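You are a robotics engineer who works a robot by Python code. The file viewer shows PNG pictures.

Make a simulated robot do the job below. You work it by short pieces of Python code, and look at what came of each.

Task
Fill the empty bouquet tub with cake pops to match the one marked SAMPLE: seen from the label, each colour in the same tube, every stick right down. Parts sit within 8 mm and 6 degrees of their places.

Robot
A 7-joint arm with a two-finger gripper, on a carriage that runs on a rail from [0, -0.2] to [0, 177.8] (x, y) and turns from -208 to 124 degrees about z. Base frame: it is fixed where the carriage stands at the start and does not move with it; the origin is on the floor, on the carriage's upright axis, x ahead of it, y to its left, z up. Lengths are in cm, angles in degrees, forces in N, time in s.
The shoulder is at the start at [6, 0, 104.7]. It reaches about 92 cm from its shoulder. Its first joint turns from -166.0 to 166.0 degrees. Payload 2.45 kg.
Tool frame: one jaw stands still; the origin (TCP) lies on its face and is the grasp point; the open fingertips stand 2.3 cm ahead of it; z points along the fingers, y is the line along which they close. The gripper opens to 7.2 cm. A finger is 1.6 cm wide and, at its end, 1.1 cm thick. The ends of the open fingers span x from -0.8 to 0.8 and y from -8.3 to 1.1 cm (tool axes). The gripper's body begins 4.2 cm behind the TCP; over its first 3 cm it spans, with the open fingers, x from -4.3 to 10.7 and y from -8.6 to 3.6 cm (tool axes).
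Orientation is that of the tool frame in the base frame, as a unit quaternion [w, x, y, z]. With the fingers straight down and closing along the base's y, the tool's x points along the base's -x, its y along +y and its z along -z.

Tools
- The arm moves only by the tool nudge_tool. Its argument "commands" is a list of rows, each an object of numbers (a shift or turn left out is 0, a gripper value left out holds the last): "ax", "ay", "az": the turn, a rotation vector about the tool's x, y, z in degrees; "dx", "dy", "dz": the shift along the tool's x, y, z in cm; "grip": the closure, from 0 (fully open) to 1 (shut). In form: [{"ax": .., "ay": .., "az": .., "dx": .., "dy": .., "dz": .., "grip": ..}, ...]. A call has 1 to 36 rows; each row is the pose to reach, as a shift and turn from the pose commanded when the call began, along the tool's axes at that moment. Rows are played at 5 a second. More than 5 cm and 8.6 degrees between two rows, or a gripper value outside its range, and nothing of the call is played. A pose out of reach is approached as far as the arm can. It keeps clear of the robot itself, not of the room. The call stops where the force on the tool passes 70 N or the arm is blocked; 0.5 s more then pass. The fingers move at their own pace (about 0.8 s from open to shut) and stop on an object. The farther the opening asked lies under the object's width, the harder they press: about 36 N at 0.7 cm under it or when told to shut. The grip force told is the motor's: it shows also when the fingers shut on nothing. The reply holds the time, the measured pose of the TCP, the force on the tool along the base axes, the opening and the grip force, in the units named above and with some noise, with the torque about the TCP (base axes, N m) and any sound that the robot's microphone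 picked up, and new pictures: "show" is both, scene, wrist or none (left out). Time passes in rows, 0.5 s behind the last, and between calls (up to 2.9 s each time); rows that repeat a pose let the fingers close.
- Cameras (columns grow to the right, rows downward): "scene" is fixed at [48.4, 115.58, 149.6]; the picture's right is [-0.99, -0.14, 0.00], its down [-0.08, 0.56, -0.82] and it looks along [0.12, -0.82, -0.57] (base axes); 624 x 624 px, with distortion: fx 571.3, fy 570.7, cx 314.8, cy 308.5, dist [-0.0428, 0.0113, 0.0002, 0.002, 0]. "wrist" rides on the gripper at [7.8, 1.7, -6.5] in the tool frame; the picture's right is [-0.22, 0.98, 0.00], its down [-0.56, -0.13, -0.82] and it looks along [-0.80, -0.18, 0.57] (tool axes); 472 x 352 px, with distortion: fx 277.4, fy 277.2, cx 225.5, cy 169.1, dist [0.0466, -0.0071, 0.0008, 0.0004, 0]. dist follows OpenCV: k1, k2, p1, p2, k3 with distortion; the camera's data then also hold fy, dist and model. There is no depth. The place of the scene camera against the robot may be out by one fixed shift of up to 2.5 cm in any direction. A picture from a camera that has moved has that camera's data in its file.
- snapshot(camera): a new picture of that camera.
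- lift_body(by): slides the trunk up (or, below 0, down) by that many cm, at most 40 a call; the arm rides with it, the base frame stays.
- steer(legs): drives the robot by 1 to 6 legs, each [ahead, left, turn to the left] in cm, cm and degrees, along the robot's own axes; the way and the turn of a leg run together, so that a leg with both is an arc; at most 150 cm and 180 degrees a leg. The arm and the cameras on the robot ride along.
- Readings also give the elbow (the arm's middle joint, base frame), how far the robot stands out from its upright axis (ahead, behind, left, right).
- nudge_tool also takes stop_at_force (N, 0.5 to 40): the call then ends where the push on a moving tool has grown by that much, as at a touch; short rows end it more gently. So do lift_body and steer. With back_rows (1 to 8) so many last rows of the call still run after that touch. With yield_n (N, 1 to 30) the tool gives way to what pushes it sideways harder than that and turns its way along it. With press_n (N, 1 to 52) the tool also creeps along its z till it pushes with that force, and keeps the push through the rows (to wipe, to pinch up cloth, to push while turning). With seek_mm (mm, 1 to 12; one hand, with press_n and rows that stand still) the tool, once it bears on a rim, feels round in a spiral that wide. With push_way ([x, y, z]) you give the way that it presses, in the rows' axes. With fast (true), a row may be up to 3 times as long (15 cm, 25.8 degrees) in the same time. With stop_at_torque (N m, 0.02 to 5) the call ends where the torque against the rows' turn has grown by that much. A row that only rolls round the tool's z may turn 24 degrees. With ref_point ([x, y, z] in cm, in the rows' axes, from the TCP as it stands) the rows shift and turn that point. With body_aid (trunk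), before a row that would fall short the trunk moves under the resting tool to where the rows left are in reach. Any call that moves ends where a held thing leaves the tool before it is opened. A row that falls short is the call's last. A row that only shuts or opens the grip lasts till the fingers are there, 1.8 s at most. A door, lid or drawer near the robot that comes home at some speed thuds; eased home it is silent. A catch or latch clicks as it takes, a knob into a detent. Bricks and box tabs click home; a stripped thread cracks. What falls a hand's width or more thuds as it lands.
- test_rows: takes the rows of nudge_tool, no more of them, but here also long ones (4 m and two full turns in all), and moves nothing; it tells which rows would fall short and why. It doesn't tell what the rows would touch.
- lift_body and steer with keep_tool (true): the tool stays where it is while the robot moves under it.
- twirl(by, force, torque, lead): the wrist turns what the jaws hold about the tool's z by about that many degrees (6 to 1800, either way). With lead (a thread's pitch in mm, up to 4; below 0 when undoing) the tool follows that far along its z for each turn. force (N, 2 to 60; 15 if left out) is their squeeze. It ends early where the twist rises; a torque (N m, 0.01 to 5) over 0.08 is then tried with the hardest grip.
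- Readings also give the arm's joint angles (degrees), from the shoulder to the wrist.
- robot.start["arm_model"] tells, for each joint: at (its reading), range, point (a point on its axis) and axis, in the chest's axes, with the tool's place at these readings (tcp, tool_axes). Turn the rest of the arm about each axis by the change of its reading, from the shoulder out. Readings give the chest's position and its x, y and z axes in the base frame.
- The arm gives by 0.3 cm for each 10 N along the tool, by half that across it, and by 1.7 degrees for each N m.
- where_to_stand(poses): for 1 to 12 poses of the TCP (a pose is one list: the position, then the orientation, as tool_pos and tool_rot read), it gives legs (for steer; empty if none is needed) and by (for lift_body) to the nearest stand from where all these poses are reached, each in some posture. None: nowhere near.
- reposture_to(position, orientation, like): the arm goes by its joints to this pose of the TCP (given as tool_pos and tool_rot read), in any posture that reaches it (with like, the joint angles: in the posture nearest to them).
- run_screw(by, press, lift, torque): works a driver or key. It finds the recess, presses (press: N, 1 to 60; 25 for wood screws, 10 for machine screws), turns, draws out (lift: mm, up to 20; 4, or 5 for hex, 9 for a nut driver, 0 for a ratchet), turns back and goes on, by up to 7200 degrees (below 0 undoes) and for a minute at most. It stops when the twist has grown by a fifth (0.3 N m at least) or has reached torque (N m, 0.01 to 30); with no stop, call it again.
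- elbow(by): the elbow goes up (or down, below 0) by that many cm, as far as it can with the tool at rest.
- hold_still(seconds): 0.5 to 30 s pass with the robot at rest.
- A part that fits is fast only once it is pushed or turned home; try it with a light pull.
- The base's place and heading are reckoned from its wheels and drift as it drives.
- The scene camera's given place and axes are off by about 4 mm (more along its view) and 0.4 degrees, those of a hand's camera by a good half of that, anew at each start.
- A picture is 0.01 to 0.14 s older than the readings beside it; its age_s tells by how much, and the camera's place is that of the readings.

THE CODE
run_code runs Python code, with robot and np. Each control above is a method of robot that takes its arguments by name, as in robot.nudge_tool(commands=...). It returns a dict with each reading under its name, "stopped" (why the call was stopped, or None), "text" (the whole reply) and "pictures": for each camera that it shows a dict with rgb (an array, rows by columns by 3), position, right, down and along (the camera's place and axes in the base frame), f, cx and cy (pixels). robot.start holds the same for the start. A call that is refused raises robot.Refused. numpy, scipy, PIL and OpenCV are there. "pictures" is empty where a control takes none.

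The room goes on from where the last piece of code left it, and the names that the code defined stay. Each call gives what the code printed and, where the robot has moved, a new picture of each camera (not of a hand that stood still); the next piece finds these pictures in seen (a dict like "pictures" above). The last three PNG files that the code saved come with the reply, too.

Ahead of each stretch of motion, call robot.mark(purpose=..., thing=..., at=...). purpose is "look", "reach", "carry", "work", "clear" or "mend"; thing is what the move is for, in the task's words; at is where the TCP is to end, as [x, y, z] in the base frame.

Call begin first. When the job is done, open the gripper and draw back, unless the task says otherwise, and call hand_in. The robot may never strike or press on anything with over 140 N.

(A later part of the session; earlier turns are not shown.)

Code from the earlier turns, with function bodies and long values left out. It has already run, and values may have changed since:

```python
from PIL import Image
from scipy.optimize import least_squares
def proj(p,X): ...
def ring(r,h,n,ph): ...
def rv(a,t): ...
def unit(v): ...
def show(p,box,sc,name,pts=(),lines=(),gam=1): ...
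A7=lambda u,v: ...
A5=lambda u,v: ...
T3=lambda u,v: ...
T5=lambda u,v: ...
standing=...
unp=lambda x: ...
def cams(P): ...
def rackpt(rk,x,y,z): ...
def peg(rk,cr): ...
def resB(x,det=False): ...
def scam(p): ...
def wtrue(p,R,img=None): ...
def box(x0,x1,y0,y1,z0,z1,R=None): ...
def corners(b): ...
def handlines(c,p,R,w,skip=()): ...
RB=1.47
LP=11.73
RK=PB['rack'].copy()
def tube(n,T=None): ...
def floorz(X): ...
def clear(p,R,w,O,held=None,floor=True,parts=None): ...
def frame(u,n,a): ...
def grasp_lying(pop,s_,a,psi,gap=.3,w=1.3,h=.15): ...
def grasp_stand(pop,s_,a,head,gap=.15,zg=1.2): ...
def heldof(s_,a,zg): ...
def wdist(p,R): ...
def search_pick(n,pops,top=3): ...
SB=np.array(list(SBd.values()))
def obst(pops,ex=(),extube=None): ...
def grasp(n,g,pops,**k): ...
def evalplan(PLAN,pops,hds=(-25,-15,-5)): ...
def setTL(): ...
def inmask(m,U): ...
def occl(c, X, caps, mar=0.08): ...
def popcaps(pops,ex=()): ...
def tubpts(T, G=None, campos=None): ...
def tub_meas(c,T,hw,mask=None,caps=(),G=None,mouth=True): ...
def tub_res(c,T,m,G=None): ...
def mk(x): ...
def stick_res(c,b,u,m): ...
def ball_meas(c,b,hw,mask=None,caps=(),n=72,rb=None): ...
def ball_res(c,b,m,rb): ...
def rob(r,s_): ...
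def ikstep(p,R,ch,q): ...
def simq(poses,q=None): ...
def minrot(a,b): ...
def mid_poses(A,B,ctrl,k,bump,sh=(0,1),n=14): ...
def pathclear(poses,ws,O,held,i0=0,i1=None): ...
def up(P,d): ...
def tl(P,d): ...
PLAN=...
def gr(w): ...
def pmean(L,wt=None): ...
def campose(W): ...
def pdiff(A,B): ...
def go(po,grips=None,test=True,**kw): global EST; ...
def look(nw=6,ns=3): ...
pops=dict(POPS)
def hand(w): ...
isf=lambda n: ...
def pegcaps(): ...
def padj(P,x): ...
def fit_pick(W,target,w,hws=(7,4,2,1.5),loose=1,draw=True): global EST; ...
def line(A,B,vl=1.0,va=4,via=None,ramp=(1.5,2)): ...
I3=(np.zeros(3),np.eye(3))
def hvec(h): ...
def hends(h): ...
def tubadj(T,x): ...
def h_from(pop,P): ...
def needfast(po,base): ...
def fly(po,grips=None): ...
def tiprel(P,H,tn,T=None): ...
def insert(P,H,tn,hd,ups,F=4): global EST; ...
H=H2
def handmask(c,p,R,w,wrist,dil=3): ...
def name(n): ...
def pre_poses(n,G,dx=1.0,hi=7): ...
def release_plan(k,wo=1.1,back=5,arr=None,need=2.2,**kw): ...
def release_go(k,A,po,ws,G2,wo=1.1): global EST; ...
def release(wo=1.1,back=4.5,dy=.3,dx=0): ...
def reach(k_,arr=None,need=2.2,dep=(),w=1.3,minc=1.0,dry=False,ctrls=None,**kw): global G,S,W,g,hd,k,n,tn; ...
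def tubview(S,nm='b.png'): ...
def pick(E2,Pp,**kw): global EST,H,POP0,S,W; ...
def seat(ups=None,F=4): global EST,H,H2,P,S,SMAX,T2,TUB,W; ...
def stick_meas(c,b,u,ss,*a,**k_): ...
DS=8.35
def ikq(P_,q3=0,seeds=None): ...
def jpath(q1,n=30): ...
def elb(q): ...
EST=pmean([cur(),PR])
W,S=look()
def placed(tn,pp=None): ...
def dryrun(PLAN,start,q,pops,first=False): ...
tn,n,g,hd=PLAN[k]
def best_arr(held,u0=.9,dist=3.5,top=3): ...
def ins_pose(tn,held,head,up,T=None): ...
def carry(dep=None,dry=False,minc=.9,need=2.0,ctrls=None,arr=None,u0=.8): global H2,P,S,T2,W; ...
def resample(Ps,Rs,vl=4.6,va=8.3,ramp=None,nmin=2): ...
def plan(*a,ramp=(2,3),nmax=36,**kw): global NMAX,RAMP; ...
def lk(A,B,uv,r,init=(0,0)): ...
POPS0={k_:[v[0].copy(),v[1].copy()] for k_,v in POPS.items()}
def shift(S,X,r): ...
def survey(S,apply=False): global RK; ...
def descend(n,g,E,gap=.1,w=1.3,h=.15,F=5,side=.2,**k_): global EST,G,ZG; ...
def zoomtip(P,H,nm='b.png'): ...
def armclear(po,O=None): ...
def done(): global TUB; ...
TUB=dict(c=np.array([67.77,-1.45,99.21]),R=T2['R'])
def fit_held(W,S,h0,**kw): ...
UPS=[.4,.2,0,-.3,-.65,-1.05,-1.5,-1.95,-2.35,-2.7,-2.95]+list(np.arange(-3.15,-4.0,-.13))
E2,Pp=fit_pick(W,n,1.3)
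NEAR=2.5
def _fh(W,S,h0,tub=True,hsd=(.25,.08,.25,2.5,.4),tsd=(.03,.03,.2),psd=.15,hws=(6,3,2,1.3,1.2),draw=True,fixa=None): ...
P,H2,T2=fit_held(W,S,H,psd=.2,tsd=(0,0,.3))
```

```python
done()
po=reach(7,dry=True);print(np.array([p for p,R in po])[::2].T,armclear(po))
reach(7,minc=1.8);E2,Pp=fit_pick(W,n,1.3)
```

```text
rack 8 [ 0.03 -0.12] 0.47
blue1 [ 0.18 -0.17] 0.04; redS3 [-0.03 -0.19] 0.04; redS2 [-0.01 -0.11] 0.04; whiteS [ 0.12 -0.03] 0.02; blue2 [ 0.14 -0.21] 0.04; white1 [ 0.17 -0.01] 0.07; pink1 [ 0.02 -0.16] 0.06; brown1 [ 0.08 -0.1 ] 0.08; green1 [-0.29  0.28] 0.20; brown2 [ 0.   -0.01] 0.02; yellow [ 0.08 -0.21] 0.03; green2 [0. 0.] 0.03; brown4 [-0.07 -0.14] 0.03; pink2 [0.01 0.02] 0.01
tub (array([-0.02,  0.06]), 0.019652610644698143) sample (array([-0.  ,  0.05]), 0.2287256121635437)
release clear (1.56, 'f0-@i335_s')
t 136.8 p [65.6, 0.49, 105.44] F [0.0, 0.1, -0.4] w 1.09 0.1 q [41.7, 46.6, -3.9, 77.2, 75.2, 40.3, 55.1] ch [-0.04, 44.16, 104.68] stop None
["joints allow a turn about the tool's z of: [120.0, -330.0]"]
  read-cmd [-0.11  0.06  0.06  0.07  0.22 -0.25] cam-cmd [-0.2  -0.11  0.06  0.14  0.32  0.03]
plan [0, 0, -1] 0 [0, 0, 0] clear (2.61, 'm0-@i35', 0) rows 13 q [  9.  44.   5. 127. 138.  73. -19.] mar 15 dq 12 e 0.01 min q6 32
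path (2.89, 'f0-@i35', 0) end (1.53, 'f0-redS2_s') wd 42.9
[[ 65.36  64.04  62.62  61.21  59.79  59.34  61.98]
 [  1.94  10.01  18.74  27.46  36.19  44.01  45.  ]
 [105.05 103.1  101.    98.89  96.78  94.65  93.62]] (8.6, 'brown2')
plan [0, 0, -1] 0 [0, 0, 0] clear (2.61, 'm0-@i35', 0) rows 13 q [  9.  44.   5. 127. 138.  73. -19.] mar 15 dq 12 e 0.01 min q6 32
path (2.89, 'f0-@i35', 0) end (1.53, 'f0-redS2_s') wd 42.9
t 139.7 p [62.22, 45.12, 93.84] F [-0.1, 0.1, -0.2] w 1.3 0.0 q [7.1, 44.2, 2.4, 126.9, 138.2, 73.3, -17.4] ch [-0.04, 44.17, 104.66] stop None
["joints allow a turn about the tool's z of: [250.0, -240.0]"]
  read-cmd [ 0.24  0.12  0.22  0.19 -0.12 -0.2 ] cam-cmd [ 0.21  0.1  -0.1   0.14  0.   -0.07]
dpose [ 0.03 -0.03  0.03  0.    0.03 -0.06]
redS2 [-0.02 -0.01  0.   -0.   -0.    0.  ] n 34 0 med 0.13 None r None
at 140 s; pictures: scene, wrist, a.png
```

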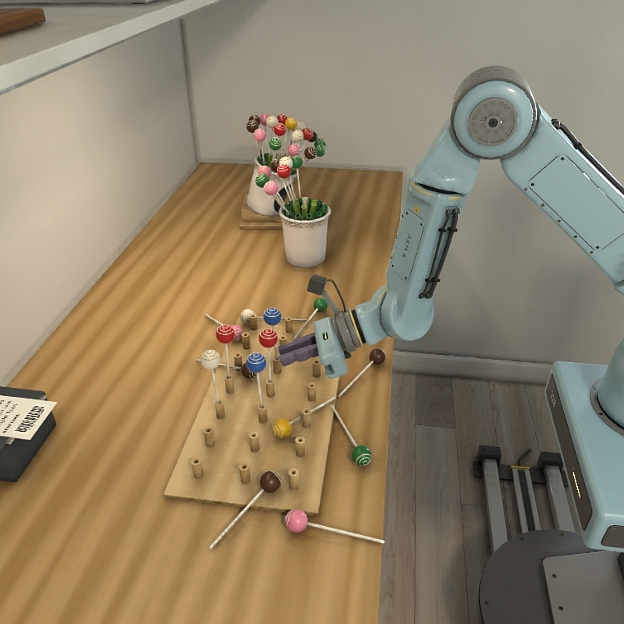

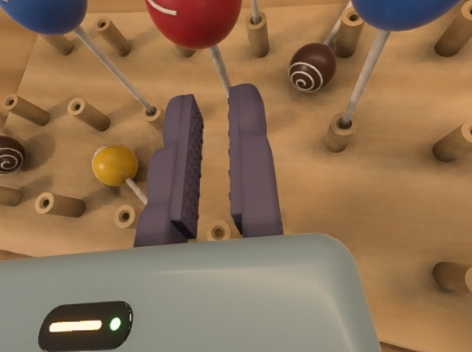

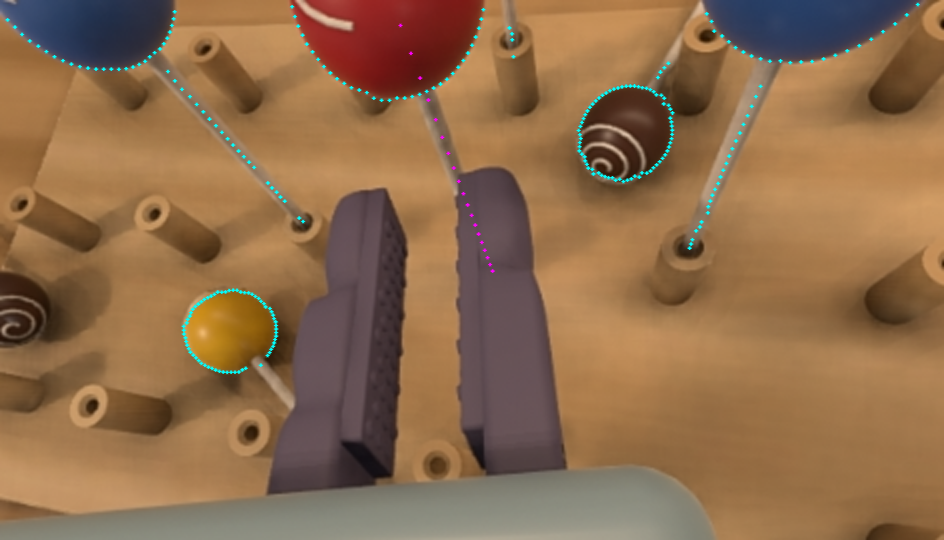

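```python
pick(E2,Pp,gap=-.06,side=.26)
if n not in pops:carry(dep=[[-4.5,-.7,3]],need=2.3,minc=1.3,u0=1.0)
```

```text
zg 1.20 d [ 0.13  0.21 -3.04] others (2.59, 'motor-peg03') own (-0.07, 'f1-redS2_s')
t 142.0 p [64.88, 46.21, 92.79] F [0.2, 0.0, 0.2] w 0.43 33.2 q [5.4, 46.8, 2.4, 121.7, 140.7, 70.0, -16.2] ch [-0.05, 44.17, 104.66] stop None
["joints allow a turn about the tool's z of: [240.0, -250.0]"]
  read-cmd [ 0.04  0.21  0.21 -0.43  0.03 -0.19] cam-cmd [ 0.16  0.1   0.06 -0.4   0.08  0.09]
h0 [ 3.95 -0.16 -0.24 20.    0.  ]
dpose [ 0.  0.  0.  0. -0.  0.] held [ 3.9  -0.17 -0.34 20.    0.  ] dtub [0. 0. 0.] {'wb': (64, 0.13), 'ws': (0, None)}
arr [-0.28 -0.12  0.95] [(2.14, 'm0-@i335'), (2.78, 'm0-@i335'), (3.64, 'm0-@i335'), (4.14, 'held-@i335')] end (1.5, 'm0-@i335')
plan [0, 0, -1] 0 [0, 0, 0] clear (2.55, 'held-tubeC', 18) rows 16 q [50. 57.  2. 58. 67. 51. 78.] mar 17 dq 11 e 0.00 min q6 35
path (2.42, 'held-tubeC', 15) start (2.72, 'm1-blue2', 1) (0.97, 'held-peg13', 2) end (1.5, 'm0-@i335', -1)
t 146.2 p [67.06, -6.21, 106.65] F [-0.4, -1.1, 0.4] w 0.43 33.3 q [48.3, 57.0, -1.3, 57.7, 70.1, 53.3, 77.1] ch [-0.04, 44.16, 104.72] stop None
["joints allow a turn about the tool's z of: [90.0, -320.0]"]
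  read-cmd [-0.16 -0.08 -0.31  0.23 -0.01 -0.05] cam-cmd [-0.23 -0.12 -0.45 -0.04  0.11 -0.06]
dpose [-0.   -0.14 -0.15 -0.08  0.15  0.02] held [ 3.94 -0.15 -0.36 20.68 -0.  ] dtub [0.   0.   0.04] {'wb': (66, 0.25), 'ws': (0, None), 'wt': (124, 0.19), 'sb': (40, 0.11), 'ss': (33, 0.05)}
up 0.70 side(tool) [0.   0.33 0.01] angle 0.5
at 146 s; pictures: scene, wrist, a.png
```

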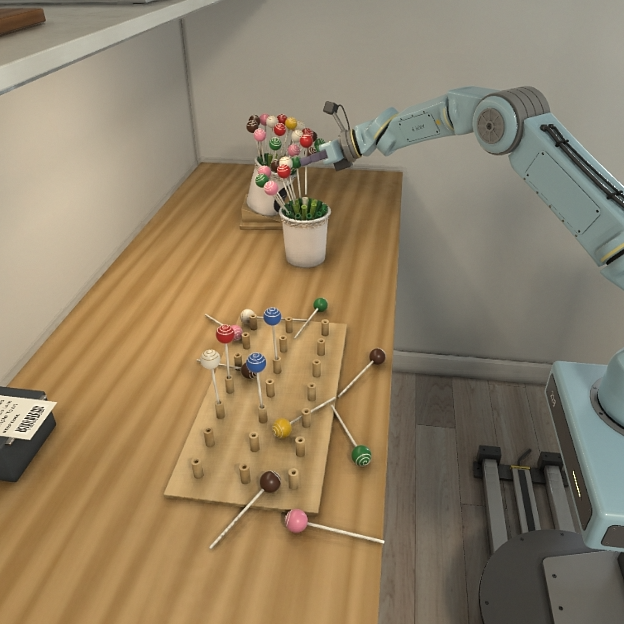

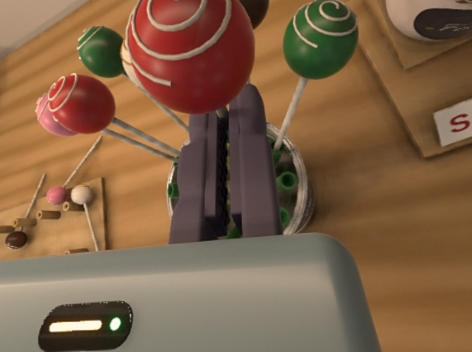

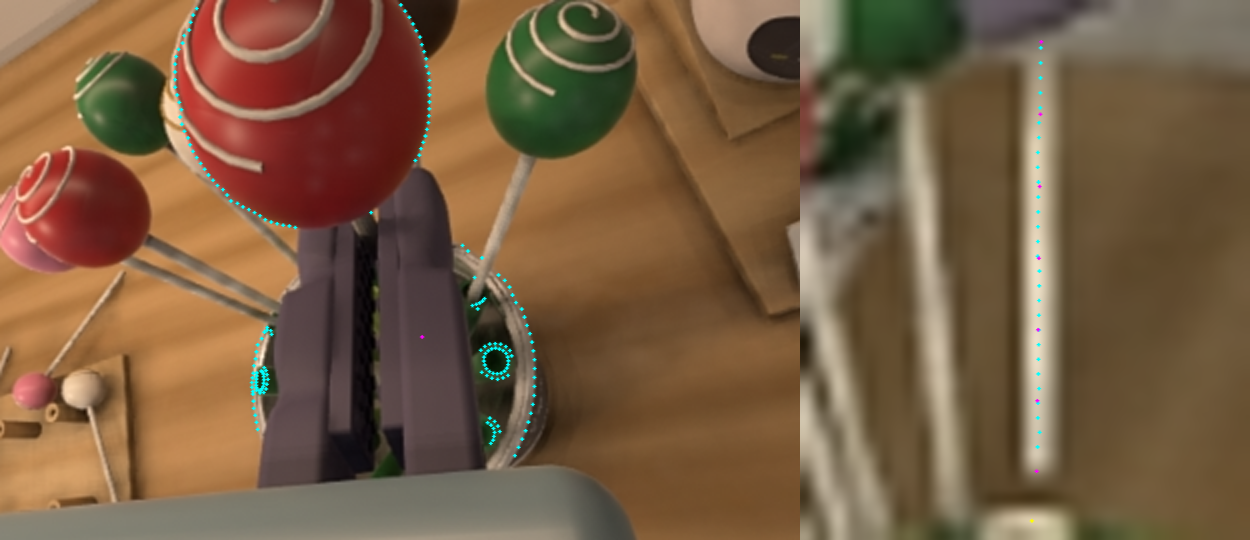

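```python
def seat2(F=5):
    b,t=hends(H2);m,ax=tube(tn,T2);u0=float((P[0]+P[1]@t-m)@ax)
    seat(ups=[max(.5,u0-.15)]+UPS,F=F)
seat2()
```

```text
up 0.70 side(tool) [0.   0.33 0.01] angle 0.5
clear (1.31, 'm0-@i335')
t 150.3 p [67.11, -4.87, 102.96] F [-2.0, -1.7, -0.5] w 0.43 33.3 q [49.4, 58.2, 2.7, 62.0, 72.8, 50.1, 71.2] ch [0.03, 44.05, 104.66] stop stopped in row 18: the force on the tool changed by as much as was asked; the commanded pose now lies on the row's line, as far along as the tool got
["joints allow a turn about the tool's z of: [100.0, -320.0]", "stopped in row 18: the force on the tool changed by as much as was asked; the commanded pose now lies on the row's line, as far along as the tool got"]
  read-cmd [ 0.04  0.04  0.81  0.18 -0.04  0.11] cam-cmd [ 0.13 -0.06  0.66  0.05  0.13  0.13]
up -3.21 side(tool) [ 0.02 -0.19  0.04] angle 0.1
dpose [-0.   -0.14 -0.13 -0.14  0.07  0.11] held [ 3.96 -0.16 -0.37 20.75 -0.01] dtub [ 0.    0.   -0.05] {'wb': (64, 0.27), 'ws': (0, None), 'wt': (245, 0.15), 'sb': (40, 0.2), 'ss': (18, 0.14)}
up -3.30 side(tool) [ 0.02 -0.01  0.05] angle 0.1
at 150 s; pictures: scene, wrist, a.png
```

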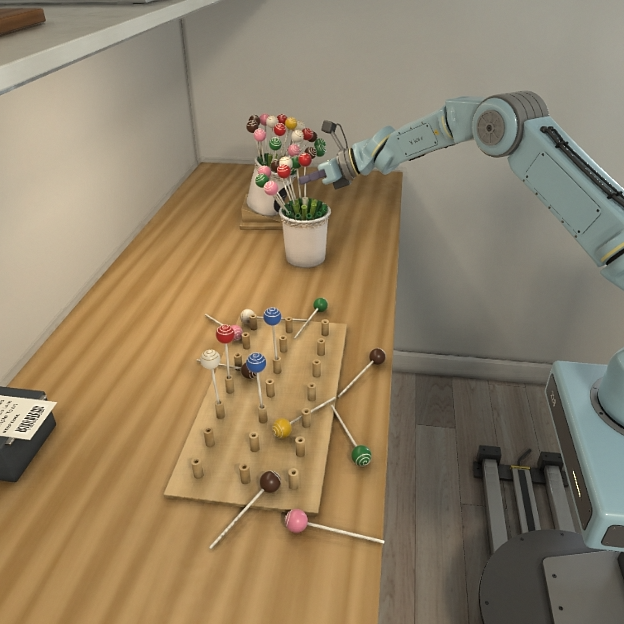

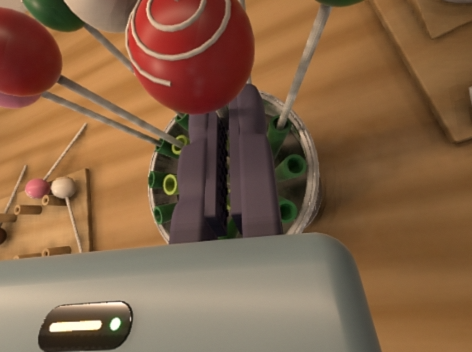

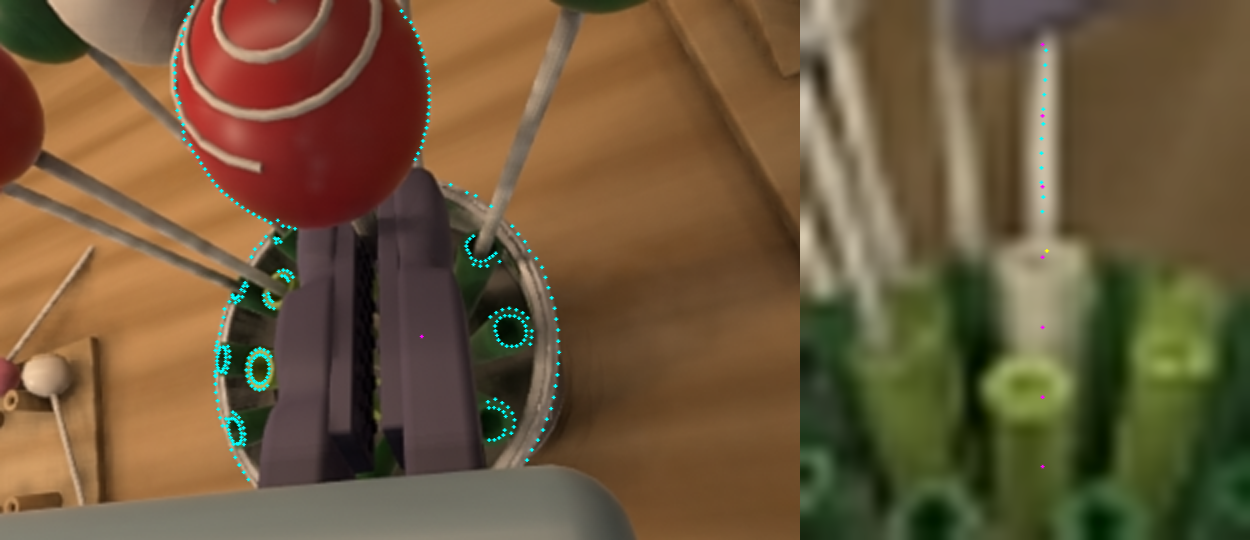

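```python
done()
po=reach(8,dry=True);print(np.array([p for p,R in po])[::3].T,armclear(po))
```

```text
rack 8 [ 0.03 -0.12] 0.47
blue1 [ 0.18 -0.17] 0.05; redS3 [-0.03 -0.2 ] 0.04; whiteS [ 0.12 -0.03] 0.02; blue2 [ 0.14 -0.2 ] 0.05; white1 [ 0.17 -0.01] 0.07; pink1 [ 0.02 -0.14] 0.06; brown1 [ 0.08 -0.09] 0.08; green1 [-0.29  0.28] 0.20; brown2 [ 0. -0.] 0.02; yellow [ 0.1  -0.26] 0.03; green2 [0.01 0.  ] 0.03; brown4 [-0.06 -0.13] 0.04; pink2 [0.01 0.02] 0.01
tub (array([-0.03,  0.05]), 0.01789742149412632) sample (array([-0.01,  0.18]), 0.25705212354660034)
release clear (1.47, 'm0-@i335_s')
t 152.0 p [63.0, -5.23, 104.53] F [-0.8, 0.4, -0.4] w 1.09 0.1 q [52.0, 53.0, 1.8, 70.2, 74.1, 53.4, 65.8] ch [0.06, 44.05, 104.65] stop None
["joints allow a turn about the tool's z of: [110.0, -330.0]"]
  read-cmd [ 0.03  0.23  0.12  0.2  -0.16 -0.12] cam-cmd [ 0.05  0.08  0.08  0.06 -0.06  0.05]
plan [0, 0.8, 0] -1 [0, 0, 3] clear (2.03, 'f0-@i275', 0) rows 35 q [  43.   56.   29.   81.  -28.   59. -106.] mar 62 dq 6 e 0.01 min q6 53
path (2.11, 'f0-@i275', 0) end (0.71, 'f0-green1') wd 60.3
[[ 62.98  62.81  62.62  62.44  62.25  62.07  61.88  61.69  61.5   61.32  61.13  61.31]
 [ -5.09  -2.9   -0.58   1.76   4.13   6.51   8.89  11.28  13.66  16.03  18.38  20.87]
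 [104.47 104.41 104.15 103.67 102.98 102.08 100.96  99.63  98.08  96.32  94.37  90.26]] (10.7, '@o50')
at 152 s; pictures: scene, wrist
```

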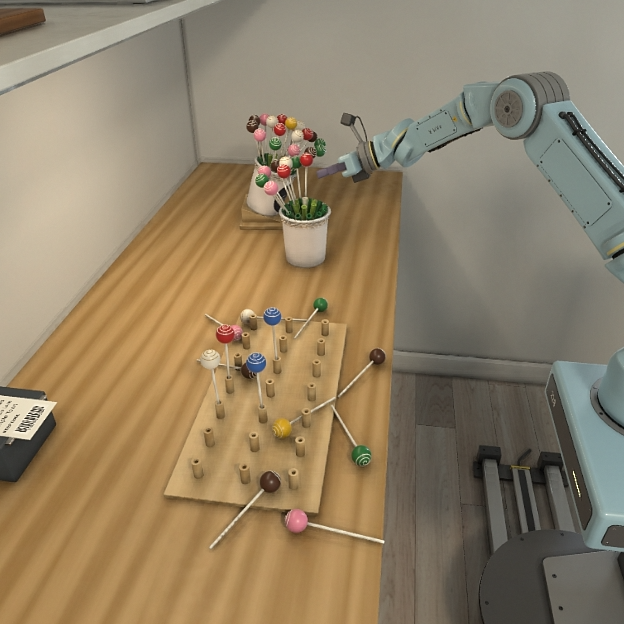

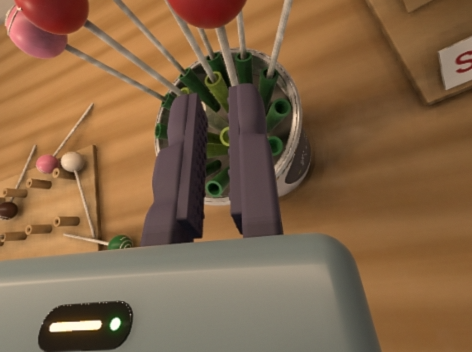

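```python
def pre_poses(n,G,dx=.5,hi=7,lo=3.8):
    if n in standing:return [tl(G,[0,-.1,-7]),tl(G,[0,0,-3.2])]
    return [tl(G,[dx*1.4,0,-hi]),tl(G,[dx,0,-lo])]
dep=[up(EST,[-3.2,2.5,.8])]
po=reach(8,dep=dep,need=3.5,dry=True)
reach(8,dep=dep,need=3.5,minc=2);E2,Pp=fit_pick(W,n,1.3,loose=2)
```

```text
plan [0, 0.8, 0] -1 [0, 0, 3] clear (4.03, 'f0-green1', 20) rows 35 q [  44.   55.   31.   81.  -29.   59. -105.] mar 63 dq 7 e 0.00 min q6 53
path (3.12, 'f0-@i275', 0) end (1.41, 'f0-green1') wd 60.3
plan [0, 0.8, 0] -1 [0, 0, 3] clear (4.03, 'f0-green1', 20) rows 35 q [  44.   55.   31.   81.  -29.   59. -105.] mar 63 dq 7 e 0.00 min q6 53
path (3.12, 'f0-@i275', 0) end (1.41, 'f0-green1') wd 60.3
t 159.5 p [61.71, 21.51, 90.16] F [-0.2, -1.3, -0.5] w 1.28 0.0 q [43.1, 55.1, 29.4, 81.3, -27.7, 58.2, -105.4] ch [0.05, 44.05, 104.65] stop None
["joints allow a turn about the tool's z of: [360.0, -80.0]"]
  read-cmd [ 0.22  0.05 -0.01  0.17 -0.34 -0.52] cam-cmd [ 0.01 -0.03 -0.18  0.12 -0.49 -0.38]
dpose [ 0.01  0.01 -0.21  0.08  0.03  0.11]
green1 [-0.18  0.14 -0.   -0.19  0.15 -0.  ] n 40 6 med 0.15 0.06 r 0.198
at 159 s; pictures: scene, wrist, a.png
```

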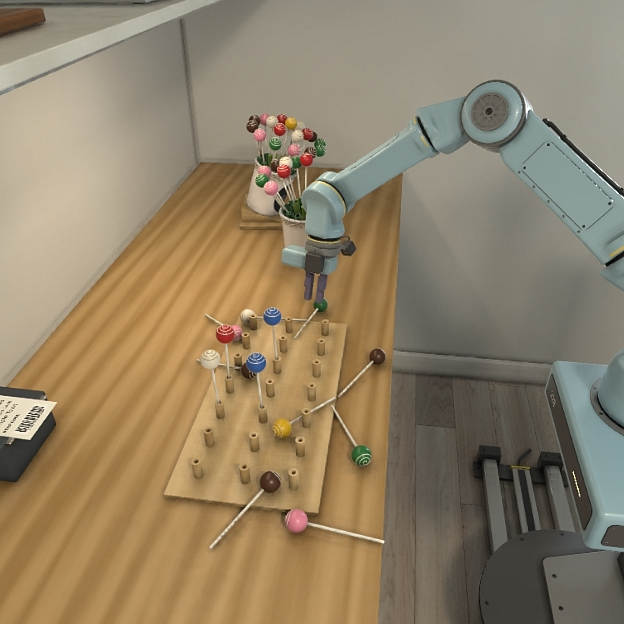

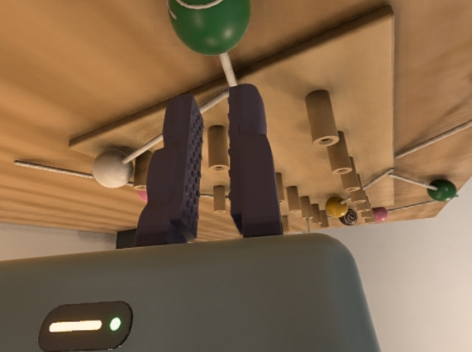

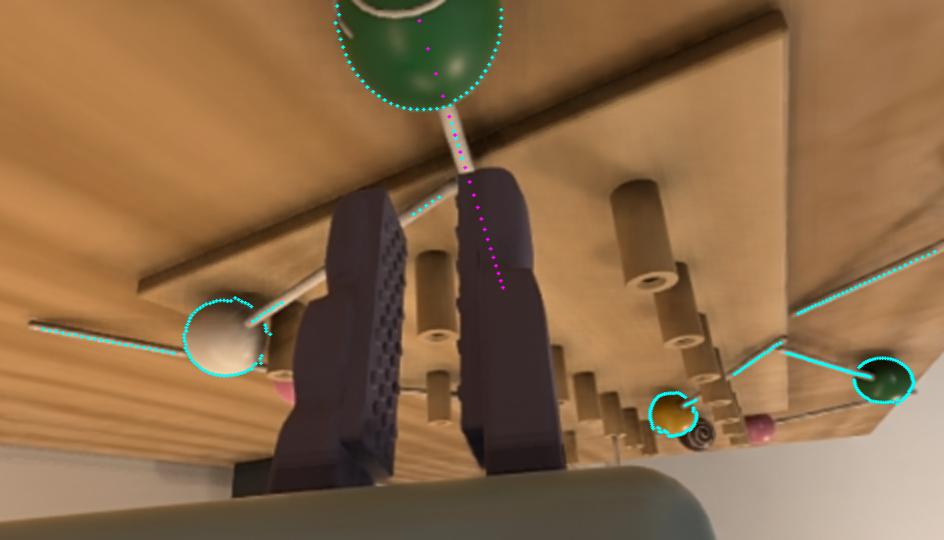

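```python
pick(E2,Pp,gap=.08)
if n not in pops:
    po=carry(dry=True,need=2.5,u0=1.0);print(np.array([p for p,R in po])[::3].T,len(po))
```

```text
zg 1.54 d [ 0.62 -0.07 -3.4 ] others (0.98, 'f0-white1_s') own (0.07, 'f0-green1_s')
t 162.1 p [61.92, 22.74, 87.39] F [0.0, 0.5, 0.1] w 0.34 33.6 q [41.4, 57.5, 28.6, 81.7, -27.7, 55.0, -103.5] ch [0.05, 44.06, 104.65] stop None
["joints allow a turn about the tool's z of: [360.0, -80.0]"]
  read-cmd [ 0.01 -0.14  0.64  0.05 -0.05 -0.09] cam-cmd [ 0.12  0.04  0.43  0.12 -0.14  0.19]
h0 [ 3.38 -0.16  0.64 15.    0.  ]
dpose [ 0.  0.  0. -0.  0. -0.] held [ 3.41 -0.19  0.93 15.    0.  ] dtub [0. 0. 0.] {'wb': (69, 0.29), 'ws': (0, None)}
arr [-0.33 -0.23  0.91] [(2.05, 'm0-@i275'), (2.55, 'm0-@i275'), (2.7, 'held-@i275'), (2.71, 'held-@i275')] end (1.85, 'm0-@i275')
plan [0, 1.6, 0] 1 [-5, 0, 6] clear (2.7, 'held-@i275', 20) rows 34 q [53. 61. -1. 56. 81. 60. 79.] mar 52 dq 8 e 0.00 min q6 55
path (2.72, 'held-@i275', 33) start (1.34, 'm0-white1_s', 0) (1.53, 'held-peg10', 1) end (1.07, 'held-tub', -1)
[[ 61.96  61.39  59.92  58.79  58.03  57.66  57.69  58.11  58.92  60.08  61.56  63.38]
 [ 22.85  21.74  18.48  15.13  11.72   8.28   4.84   1.42  -1.95  -5.24  -8.43 -11.25]
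 [ 88.01  94.73  98.09 101.08 103.65 105.77 107.42 108.57 109.25 109.46 109.25 108.24]] 36
at 162 s; pictures: scene, wrist, a.png
```

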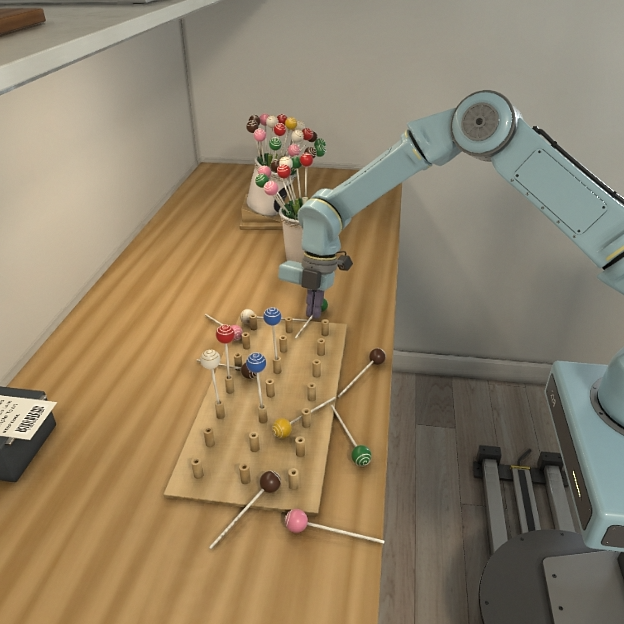

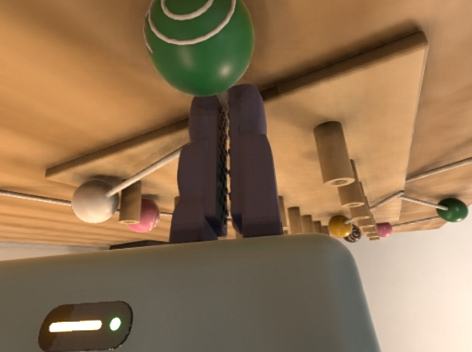

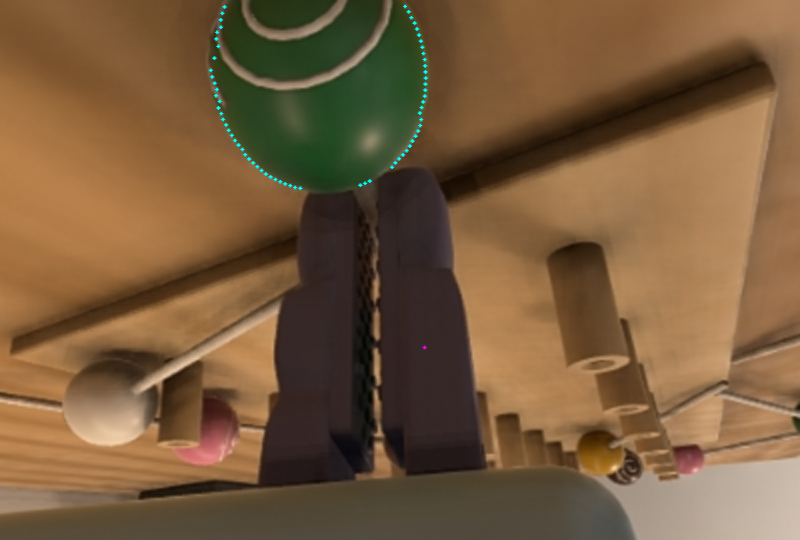

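```python
carry(need=2.5,u0=1.1,minc=2)
```

```text
arr [-0.33 -0.23  0.91] [(2.09, 'm0-@i275'), (2.61, 'm0-@i275'), (2.7, 'held-@i275'), (2.71, 'held-@i275')] end (1.86, 'm0-@i275')
plan [0, 1.6, 0] 1 [-5, 0, 6] clear (2.7, 'held-@i275', 20) rows 34 q [53. 61. -1. 56. 80. 60. 79.] mar 52 dq 8 e 0.00 min q6 55
path (2.72, 'held-@i275', 33) start (1.34, 'm0-white1_s', 0) (1.53, 'held-peg10', 1) end (1.16, 'held-tub', -1)
t 169.8 p [64.74, -10.63, 105.45] F [0.5, -0.4, 0.2] w 0.34 33.6 q [53.3, 61.8, 0.3, 54.9, 79.6, 59.3, 79.1] ch [0.05, 44.06, 104.63] stop None
["joints allow a turn about the tool's z of: [90.0, -320.0]"]
  read-cmd [ 0.28  0.12 -0.1  -0.19 -0.08  0.06] cam-cmd [ 0.24 -0.07 -0.26 -0.21 -0.    0.23]
dpose [ 0.07 -0.1  -0.11 -0.13  0.14  0.14] held [ 3.45 -0.17  0.9  16.84 -0.01] dtub [ 0.    0.   -0.02] {'wb': (69, 0.12), 'ws': (0, None), 'wt': (33, 0.3), 'sb': (37, 0.22), 'ss': (32, 0.05)}
up 0.96 side(tool) [0.15 0.21 0.56] angle 1.7
at 170 s; pictures: scene, wrist, a.png
```

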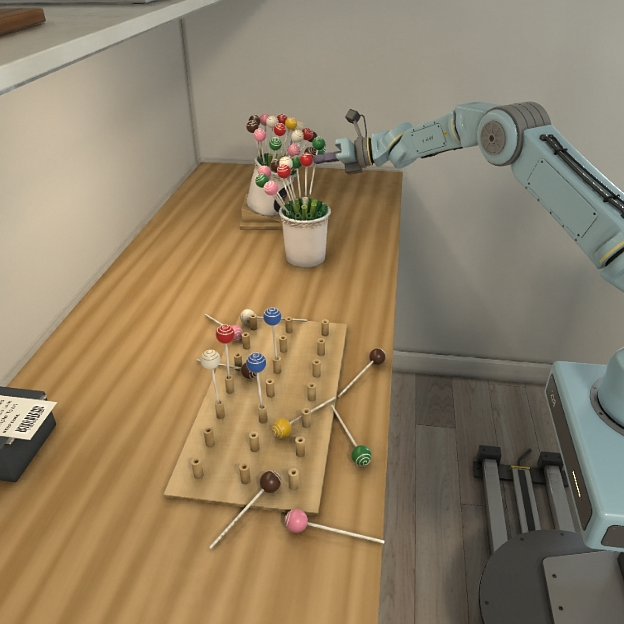

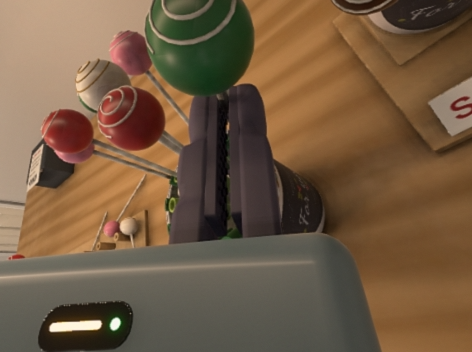

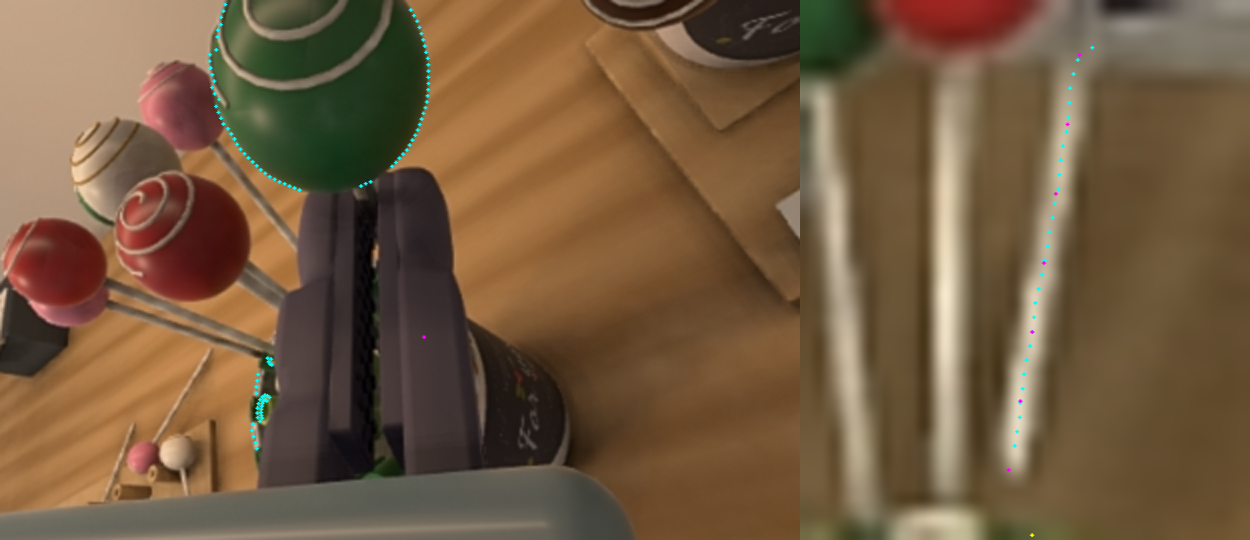

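```python
H2[3]-=.15
seat(ups=[.85,.6]+UPS,F=5)
```

```text
up 0.96 side(tool) [0.14 0.21 0.53] angle 1.5
clear (1.71, 'm0-@i275')
t 174.3 p [64.46, -8.46, 101.9] F [0.7, -1.1, 0.6] w 0.34 33.4 q [53.2, 61.2, 2.2, 62.5, 83.1, 58.1, 72.0] ch [0.05, 44.05, 104.62] stop stopped in row 20: the force on the tool changed by as much as was asked; the commanded pose now lies on the row's line, as far along as the tool got
["joints allow a turn about the tool's z of: [100.0, -330.0]", "stopped in row 20: the force on the tool changed by as much as was asked; the commanded pose now lies on the row's line, as far along as the tool got"]
  read-cmd [-0.33 -0.14  0.73  0.31 -0.19 -0.22] cam-cmd [-0.24 -0.08  0.53  0.1  -0.09 -0.11]
up -3.30 side(tool) [-0.07 -0.21 -0.22] angle 0.3
dpose [ 0.06 -0.16 -0.1  -0.23 -0.08  0.16] held [ 3.47 -0.16  0.86 16.72 -0.01] dtub [-0.    0.   -0.18] {'wb': (69, 0.23), 'ws': (0, None), 'wt': (192, 0.25), 'sb': (29, 0.12), 'ss': (16, 0.06)}
up -3.29 side(tool) [-0.05  0.   -0.16] angle 0.1
at 174 s; pictures: scene, wrist, a.png
```

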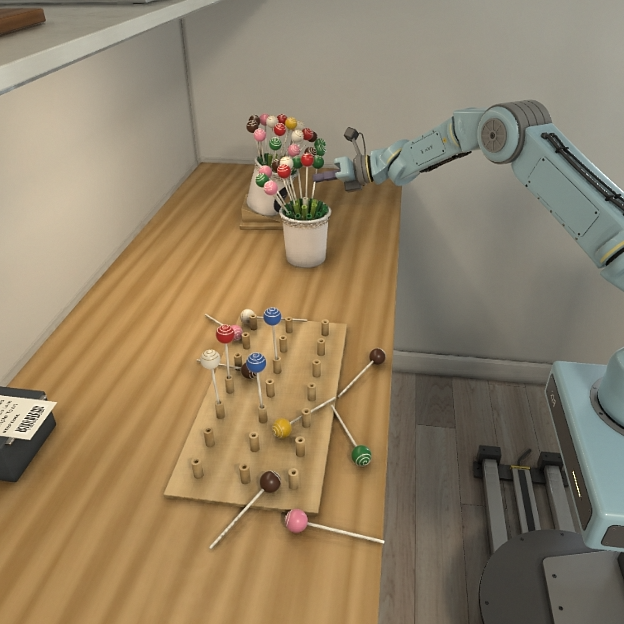

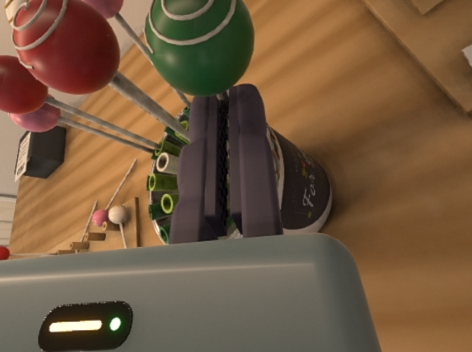

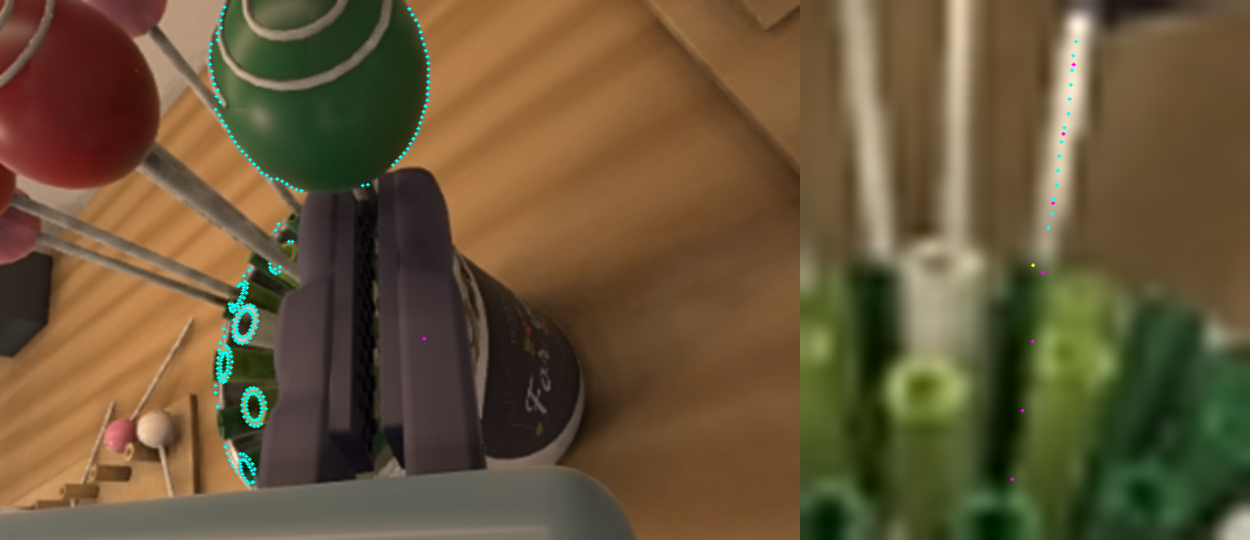

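```python
done()
print(pops['yellow'],POPS0['yellow'],peg(RK,(0,4)))
O=obst(pops,['yellow']);out=[]
for s_ in(6.1,6.4,6.7):
    for a in(-8,-4,0,4,8):
        for psi in(-3,0,3,6):
            p,R,zg=grasp_lying(pops['yellow'],s_,a,psi,gap=.08,w=1.1,h=.03)
            cf=clear(p,R,1.1,O,floor=False,parts=isf);cb=min(clear(p+[0,0,k_],R,1.1,O,parts=lambda x:not isf(x)) for k_ in(0,1.5,3,5))
            out.append((min(cf[0],.7)*2+min(cb[0],1.8)-max(0,zg-1.5)*4-(s_-6)*.5,s_,a,psi,round(zg,2),cf,cb))
for o in sorted(out,key=lambda x:-x[0])[:8]:print(o)
```

```text
rack 8 [ 0.03 -0.13] 0.47
blue1 [ 0.18 -0.18] 0.05; redS3 [-0.02 -0.2 ] 0.04; whiteS [ 0.13 -0.04] 0.02; blue2 [ 0.14 -0.2 ] 0.04; white1 [ 0.17 -0.02] 0.07; pink1 [ 0.02 -0.14] 0.06; brown1 [ 0.08 -0.09] 0.08; brown2 [0. 0.] 0.02; yellow [ 0.1  -0.26] 0.03; green2 [0. 0.] 0.02; brown4 [-0.06 -0.14] 0.04; pink2 [0.01 0.03] 0.01
tub (array([-0.11,  0.09]), 0.017976727336645126) sample (array([-0.03,  0.26]), 0.2513395845890045)
release clear (1.6, 'm0-@i275_s')
t 176.1 p [60.35, -8.59, 102.75] F [0.1, -0.1, 0.1] w 1.08 0.1 q [56.7, 56.9, 2.8, 70.4, 82.5, 61.4, 67.0] ch [0.05, 44.05, 104.63] stop None
["joints allow a turn about the tool's z of: [100.0, -240.0]"]
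  read-cmd [ 0.2   0.28  0.15  0.33  0.04 -0.21] cam-cmd [ 0.25  0.21  0.01  0.13  0.06 -0.15]
[array([62.34, 55.25, 86.07]), array([55.09, 46.12, 84.81])] [array([62.2 , 55.35, 86.02]), array([55.06, 46.14, 84.67])] [58.94 52.5  87.51]
(np.float64(0.8238184059220894), 6.7, 4, 6, np.float64(1.75), (0.72, 'm2-peg04'), (0.77, 'cam-blue2'))
(np.float64(0.8030953712488438), 6.7, 4, 3, np.float64(1.66), (0.72, 'm2-peg04'), (0.41, 'cam-blue2'))
(np.float64(0.7777820409220748), 6.7, 4, 0, np.float64(1.58), (0.72, 'm2-peg04'), (0.04, 'cam-blue2'))
(np.float64(0.6928712959915795), 6.7, 8, 0, np.float64(1.57), (0.58, 'm2-peg04'), (0.18, 'cam-blue2'))
(np.float64(0.6926815585497312), 6.7, 8, 6, np.float64(1.74), (0.56, 'm2-peg04'), (0.9, 'cam-blue2'))
(np.float64(0.6891510951191522), 6.7, 8, 3, np.float64(1.66), (0.57, 'm2-peg04'), (0.54, 'cam-blue2'))
(np.float64(0.6429493609608121), 6.4, 4, 6, np.float64(1.72), (0.42, 'm2-peg04'), (0.87, 'cam-blue2'))
(np.float64(0.6116991457410048), 6.4, 4, 3, np.float64(1.63), (0.42, 'm2-peg04'), (0.5, 'cam-blue2'))
at 176 s; pictures: scene, wrist
```

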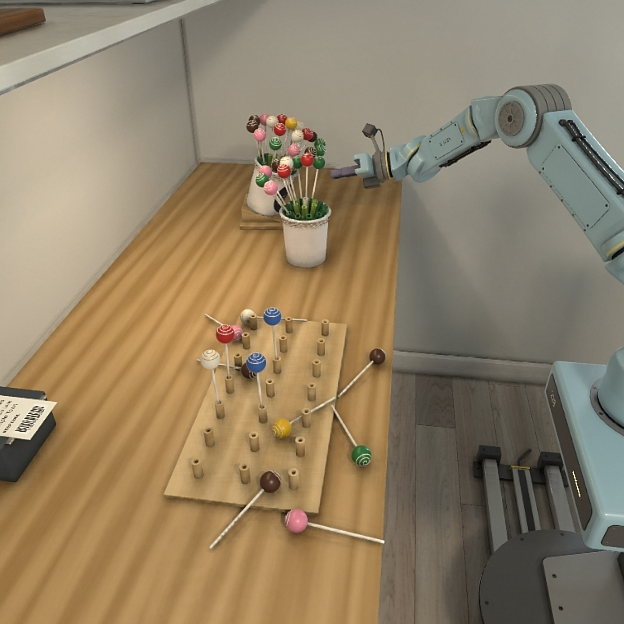

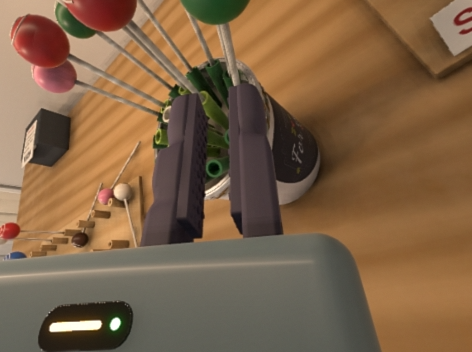

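```python
W,S=look(1,4);dT,_=shift(S,np.array([67.8,2,88.]),24);print(dT)
_gl=grasp_lying
def grasp_lying(pop,s_,a,psi,yaw=0,piv=4.1,**k_):
    b,t=pop;c=b+unit(t-b)*piv;Rz=rv([0,0,1],np.radians(yaw));return _gl([c+Rz@(b-c),c+Rz@(t-c)],s_,a,psi,**k_)
Oy=obst({'yellow':pops['yellow']});out=[]
for s_ in(6.3,6.6):
    for a in(2,6,10):
        for psi in(0,3):
            for yaw in(6,9,12):
                p,R,zg=grasp_lying(pops['yellow'],s_,a,psi,yaw,gap=.03,w=1.3,h=.03)
                cf=clear(p,R,1.3,O,floor=False,parts=isf);cb=min(clear(p+[0,0,k_],R,1.3,O,parts=lambda x:not isf(x)) for k_ in(0,1.5,3,5))
                X=(np.linspace(*pops['yellow'],200)-p)@R;yy=X[np.abs(X[:,0])<.8,1]
                out.append((round(min(cf[0],.7)*2+min(cb[0],1.6)-max(0,zg-1.5)*4-(s_-6)*.5-yaw*.03,2),s_,a,psi,yaw,round(float(zg),2),cf,cb,yy.min().round(2),yy.max().round(2)))
for o in sorted(out,key=lambda x:-x[0])[:8]:print(o)
```

```text
[-0.1   0.09]
(np.float64(1.83), 6.6, 6, 0, 12, 1.54, (0.77, 'm2-peg04'), (1.25, 'cam-blue2'), np.float64(-0.92), np.float64(-0.59))
(np.float64(1.78), 6.6, 6, 3, 12, 1.64, (0.77, 'm2-peg04'), (1.65, 'cam-blue2'), np.float64(-0.92), np.float64(-0.59))
(np.float64(1.75), 6.3, 6, 0, 12, 1.51, (0.47, 'm2-peg04'), (1.35, 'cam-blue2'), np.float64(-0.86), np.float64(-0.53))
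(np.float64(1.69), 6.3, 2, 3, 12, 1.66, (0.63, 'm2-peg04'), (1.58, 'cam-blue2'), np.float64(-0.86), np.float64(-0.53))
(np.float64(1.68), 6.6, 6, 3, 9, 1.64, (0.71, 'm2-peg04'), (1.41, 'cam-blue2'), np.float64(-0.75), np.float64(-0.5))
(np.float64(1.66), 6.6, 6, 0, 9, 1.54, (0.71, 'm2-peg04'), (0.99, 'cam-blue2'), np.float64(-0.75), np.float64(-0.5))
(np.float64(1.62), 6.3, 2, 0, 12, 1.56, (0.62, 'm2-peg04'), (1.14, 'cam-blue2'), np.float64(-0.86), np.float64(-0.53))
(np.float64(1.6), 6.3, 6, 3, 12, 1.61, (0.47, 'm2-peg04'), (1.74, 'cam-blue2'), np.float64(-0.86), np.float64(-0.53))
at 176 s; pictures: none, as the robot has not moved
```

```python
def tubtrack(S):
    d,e=shift(S,np.array([67.8,2,88.]),24)
    if e<.035:TUB['c']=np.array([67.805+d[0],TUB['c'][1],99.21])
    print('tub',d,e,TUB['c'])
    for k_ in list(pops):
        if k_[0]=='@':placed(k_[1:])
tubtrack(S)
PLAN[9]=('C','yellow',(6.4,6,1.5,10),-5)
p,R,zg=grasp('yellow',PLAN[9][2],pops,gap=0);G2=(p,R)
arr=[tl(G2,[-1.2,-2,-10]),tl(G2,[-.2,-.5,-4.2])];dep=[up(EST,[-2,2,.6])]
po=reach(9,arr=arr,dep=dep,dry=True,need=2.6);print([clear(*x,1.3,obst(pops)) for x in po[-6:]])
```

```text
tub [-0.1   0.09] 0.017787517979741096 [67.7  -1.44 99.21]
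plan [0, 1, -1] 0 [0, 0, 0] clear (4.45, 'f0-tubeo170', 2) rows 18 q [-18.  42. -17. 102.   6.  44. 100.] mar 38 dq 9 e 0.01 min q6 40
path (3.68, 'f0-@o260', 0) end (1.86, 'f0-peg04') wd 53.0
[(6.49, 'f1-blue1'), (7.56, 'f1-blue1'), (5.89, 'cam-blue2'), (3.69, 'cam-blue2'), (2.39, 'cam-blue2'), (1.86, 'f0-peg04')]
at 176 s; pictures: none, as the robot has not moved
```

```python
reach(9,arr=arr,dep=dep,need=2.6);E2,Pp=fit_pick(W,n,1.3,loose=1.5)
c=wtrue(*E2,W);pk=peg(RK,(0,4));show(c,(60,0,400,250),4,'b.png',[proj(c,ring(.7,0,24,0)+pk),proj(c,np.linspace(*Pp['yellow'],24)),proj(c,ring(.7,0,24,0)+peg(RK,(0,3)))]);
show(S,(230,320,370,470),6,'c.png',lines=handlines(S,*E2,1.3,skip=('wr','ft','motor','brk')));
```

```text
plan [0, 1, -1] 0 [0, 0, 0] clear (4.45, 'f0-tubeo170', 2) rows 18 q [-18.  42. -17. 102.   6.  44. 100.] mar 38 dq 9 e 0.01 min q6 40
path (3.68, 'f0-@o260', 0) end (1.86, 'f0-peg04') wd 53.0
t 180.1 p [58.25, 50.13, 91.4] F [0.2, -0.9, -0.1] w 1.27 0.1 q [-18.6, 42.0, -17.1, 101.6, 6.3, 43.8, 99.4] ch [-0.09, 44.1, 104.7] stop None
["joints allow a turn about the tool's z of: [170.0, -320.0]"]
  read-cmd [ 0.04  0.05  0.14  0.17  0.06 -0.32] cam-cmd [ 0.09  0.05  0.11 -0.02  0.05 -0.11]
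Traceback (most recent call last):
  File "code22", line 21, in fit_pick
    caps=popcaps(al,[n])+pegcaps();ms[n]=(ball_meas(c,b,hw,mask,caps+[(b,t,.22)]),stick_meas(c,b,unit(t-b),np.arange(1.7,11.3,.25),hw,mask,caps))
                                                                                  ~~~~~~~~~~^^^^^^^^^^^^^^^^^^^^^^^^^^^^^^^^^^^^^^^^^^^^^^^^^^^^
  File "code31", line 14, in stick_meas
    return _sm(c,b,u,ss,*a,**k_)
  File "code20", line 8, in stick_meas
    tt=np.arange(-hw-h.max()-4,hw+h.max()+4,.125);Pf=np.mean([prof(c,U+Tn*k,N,tt) for k in(-.8,0,.8)],0)@np.array([.1,.3,.6])
                                                              ~~~~^^^^^^^^^^^^^^^
  File "code13", line 8, in prof
    return cv2.remap(imgf(p),X[...,0],X[...,1],cv2.INTER_CUBIC,borderMode=cv2.BORDER_REPLICATE)
           ~~~~~~~~~^^^^^^^^^^^^^^^^^^^^^^^^^^^^^^^^^^^^^^^^^^^^^^^^^^^^^^^^^^^^^^^^^^^^^^^^^^^
cv2.error: OpenCV(4.12.0) /io/opencv/modules/imgproc/src/imgwarp.cpp:1713: error: (-215:Assertion failed) dst.cols < SHRT_MAX && dst.rows < SHRT_MAX && src.cols < SHRT_MAX && src.rows < SHRT_MAX in function 'remap'
at 180 s; pictures: scene, wrist
```

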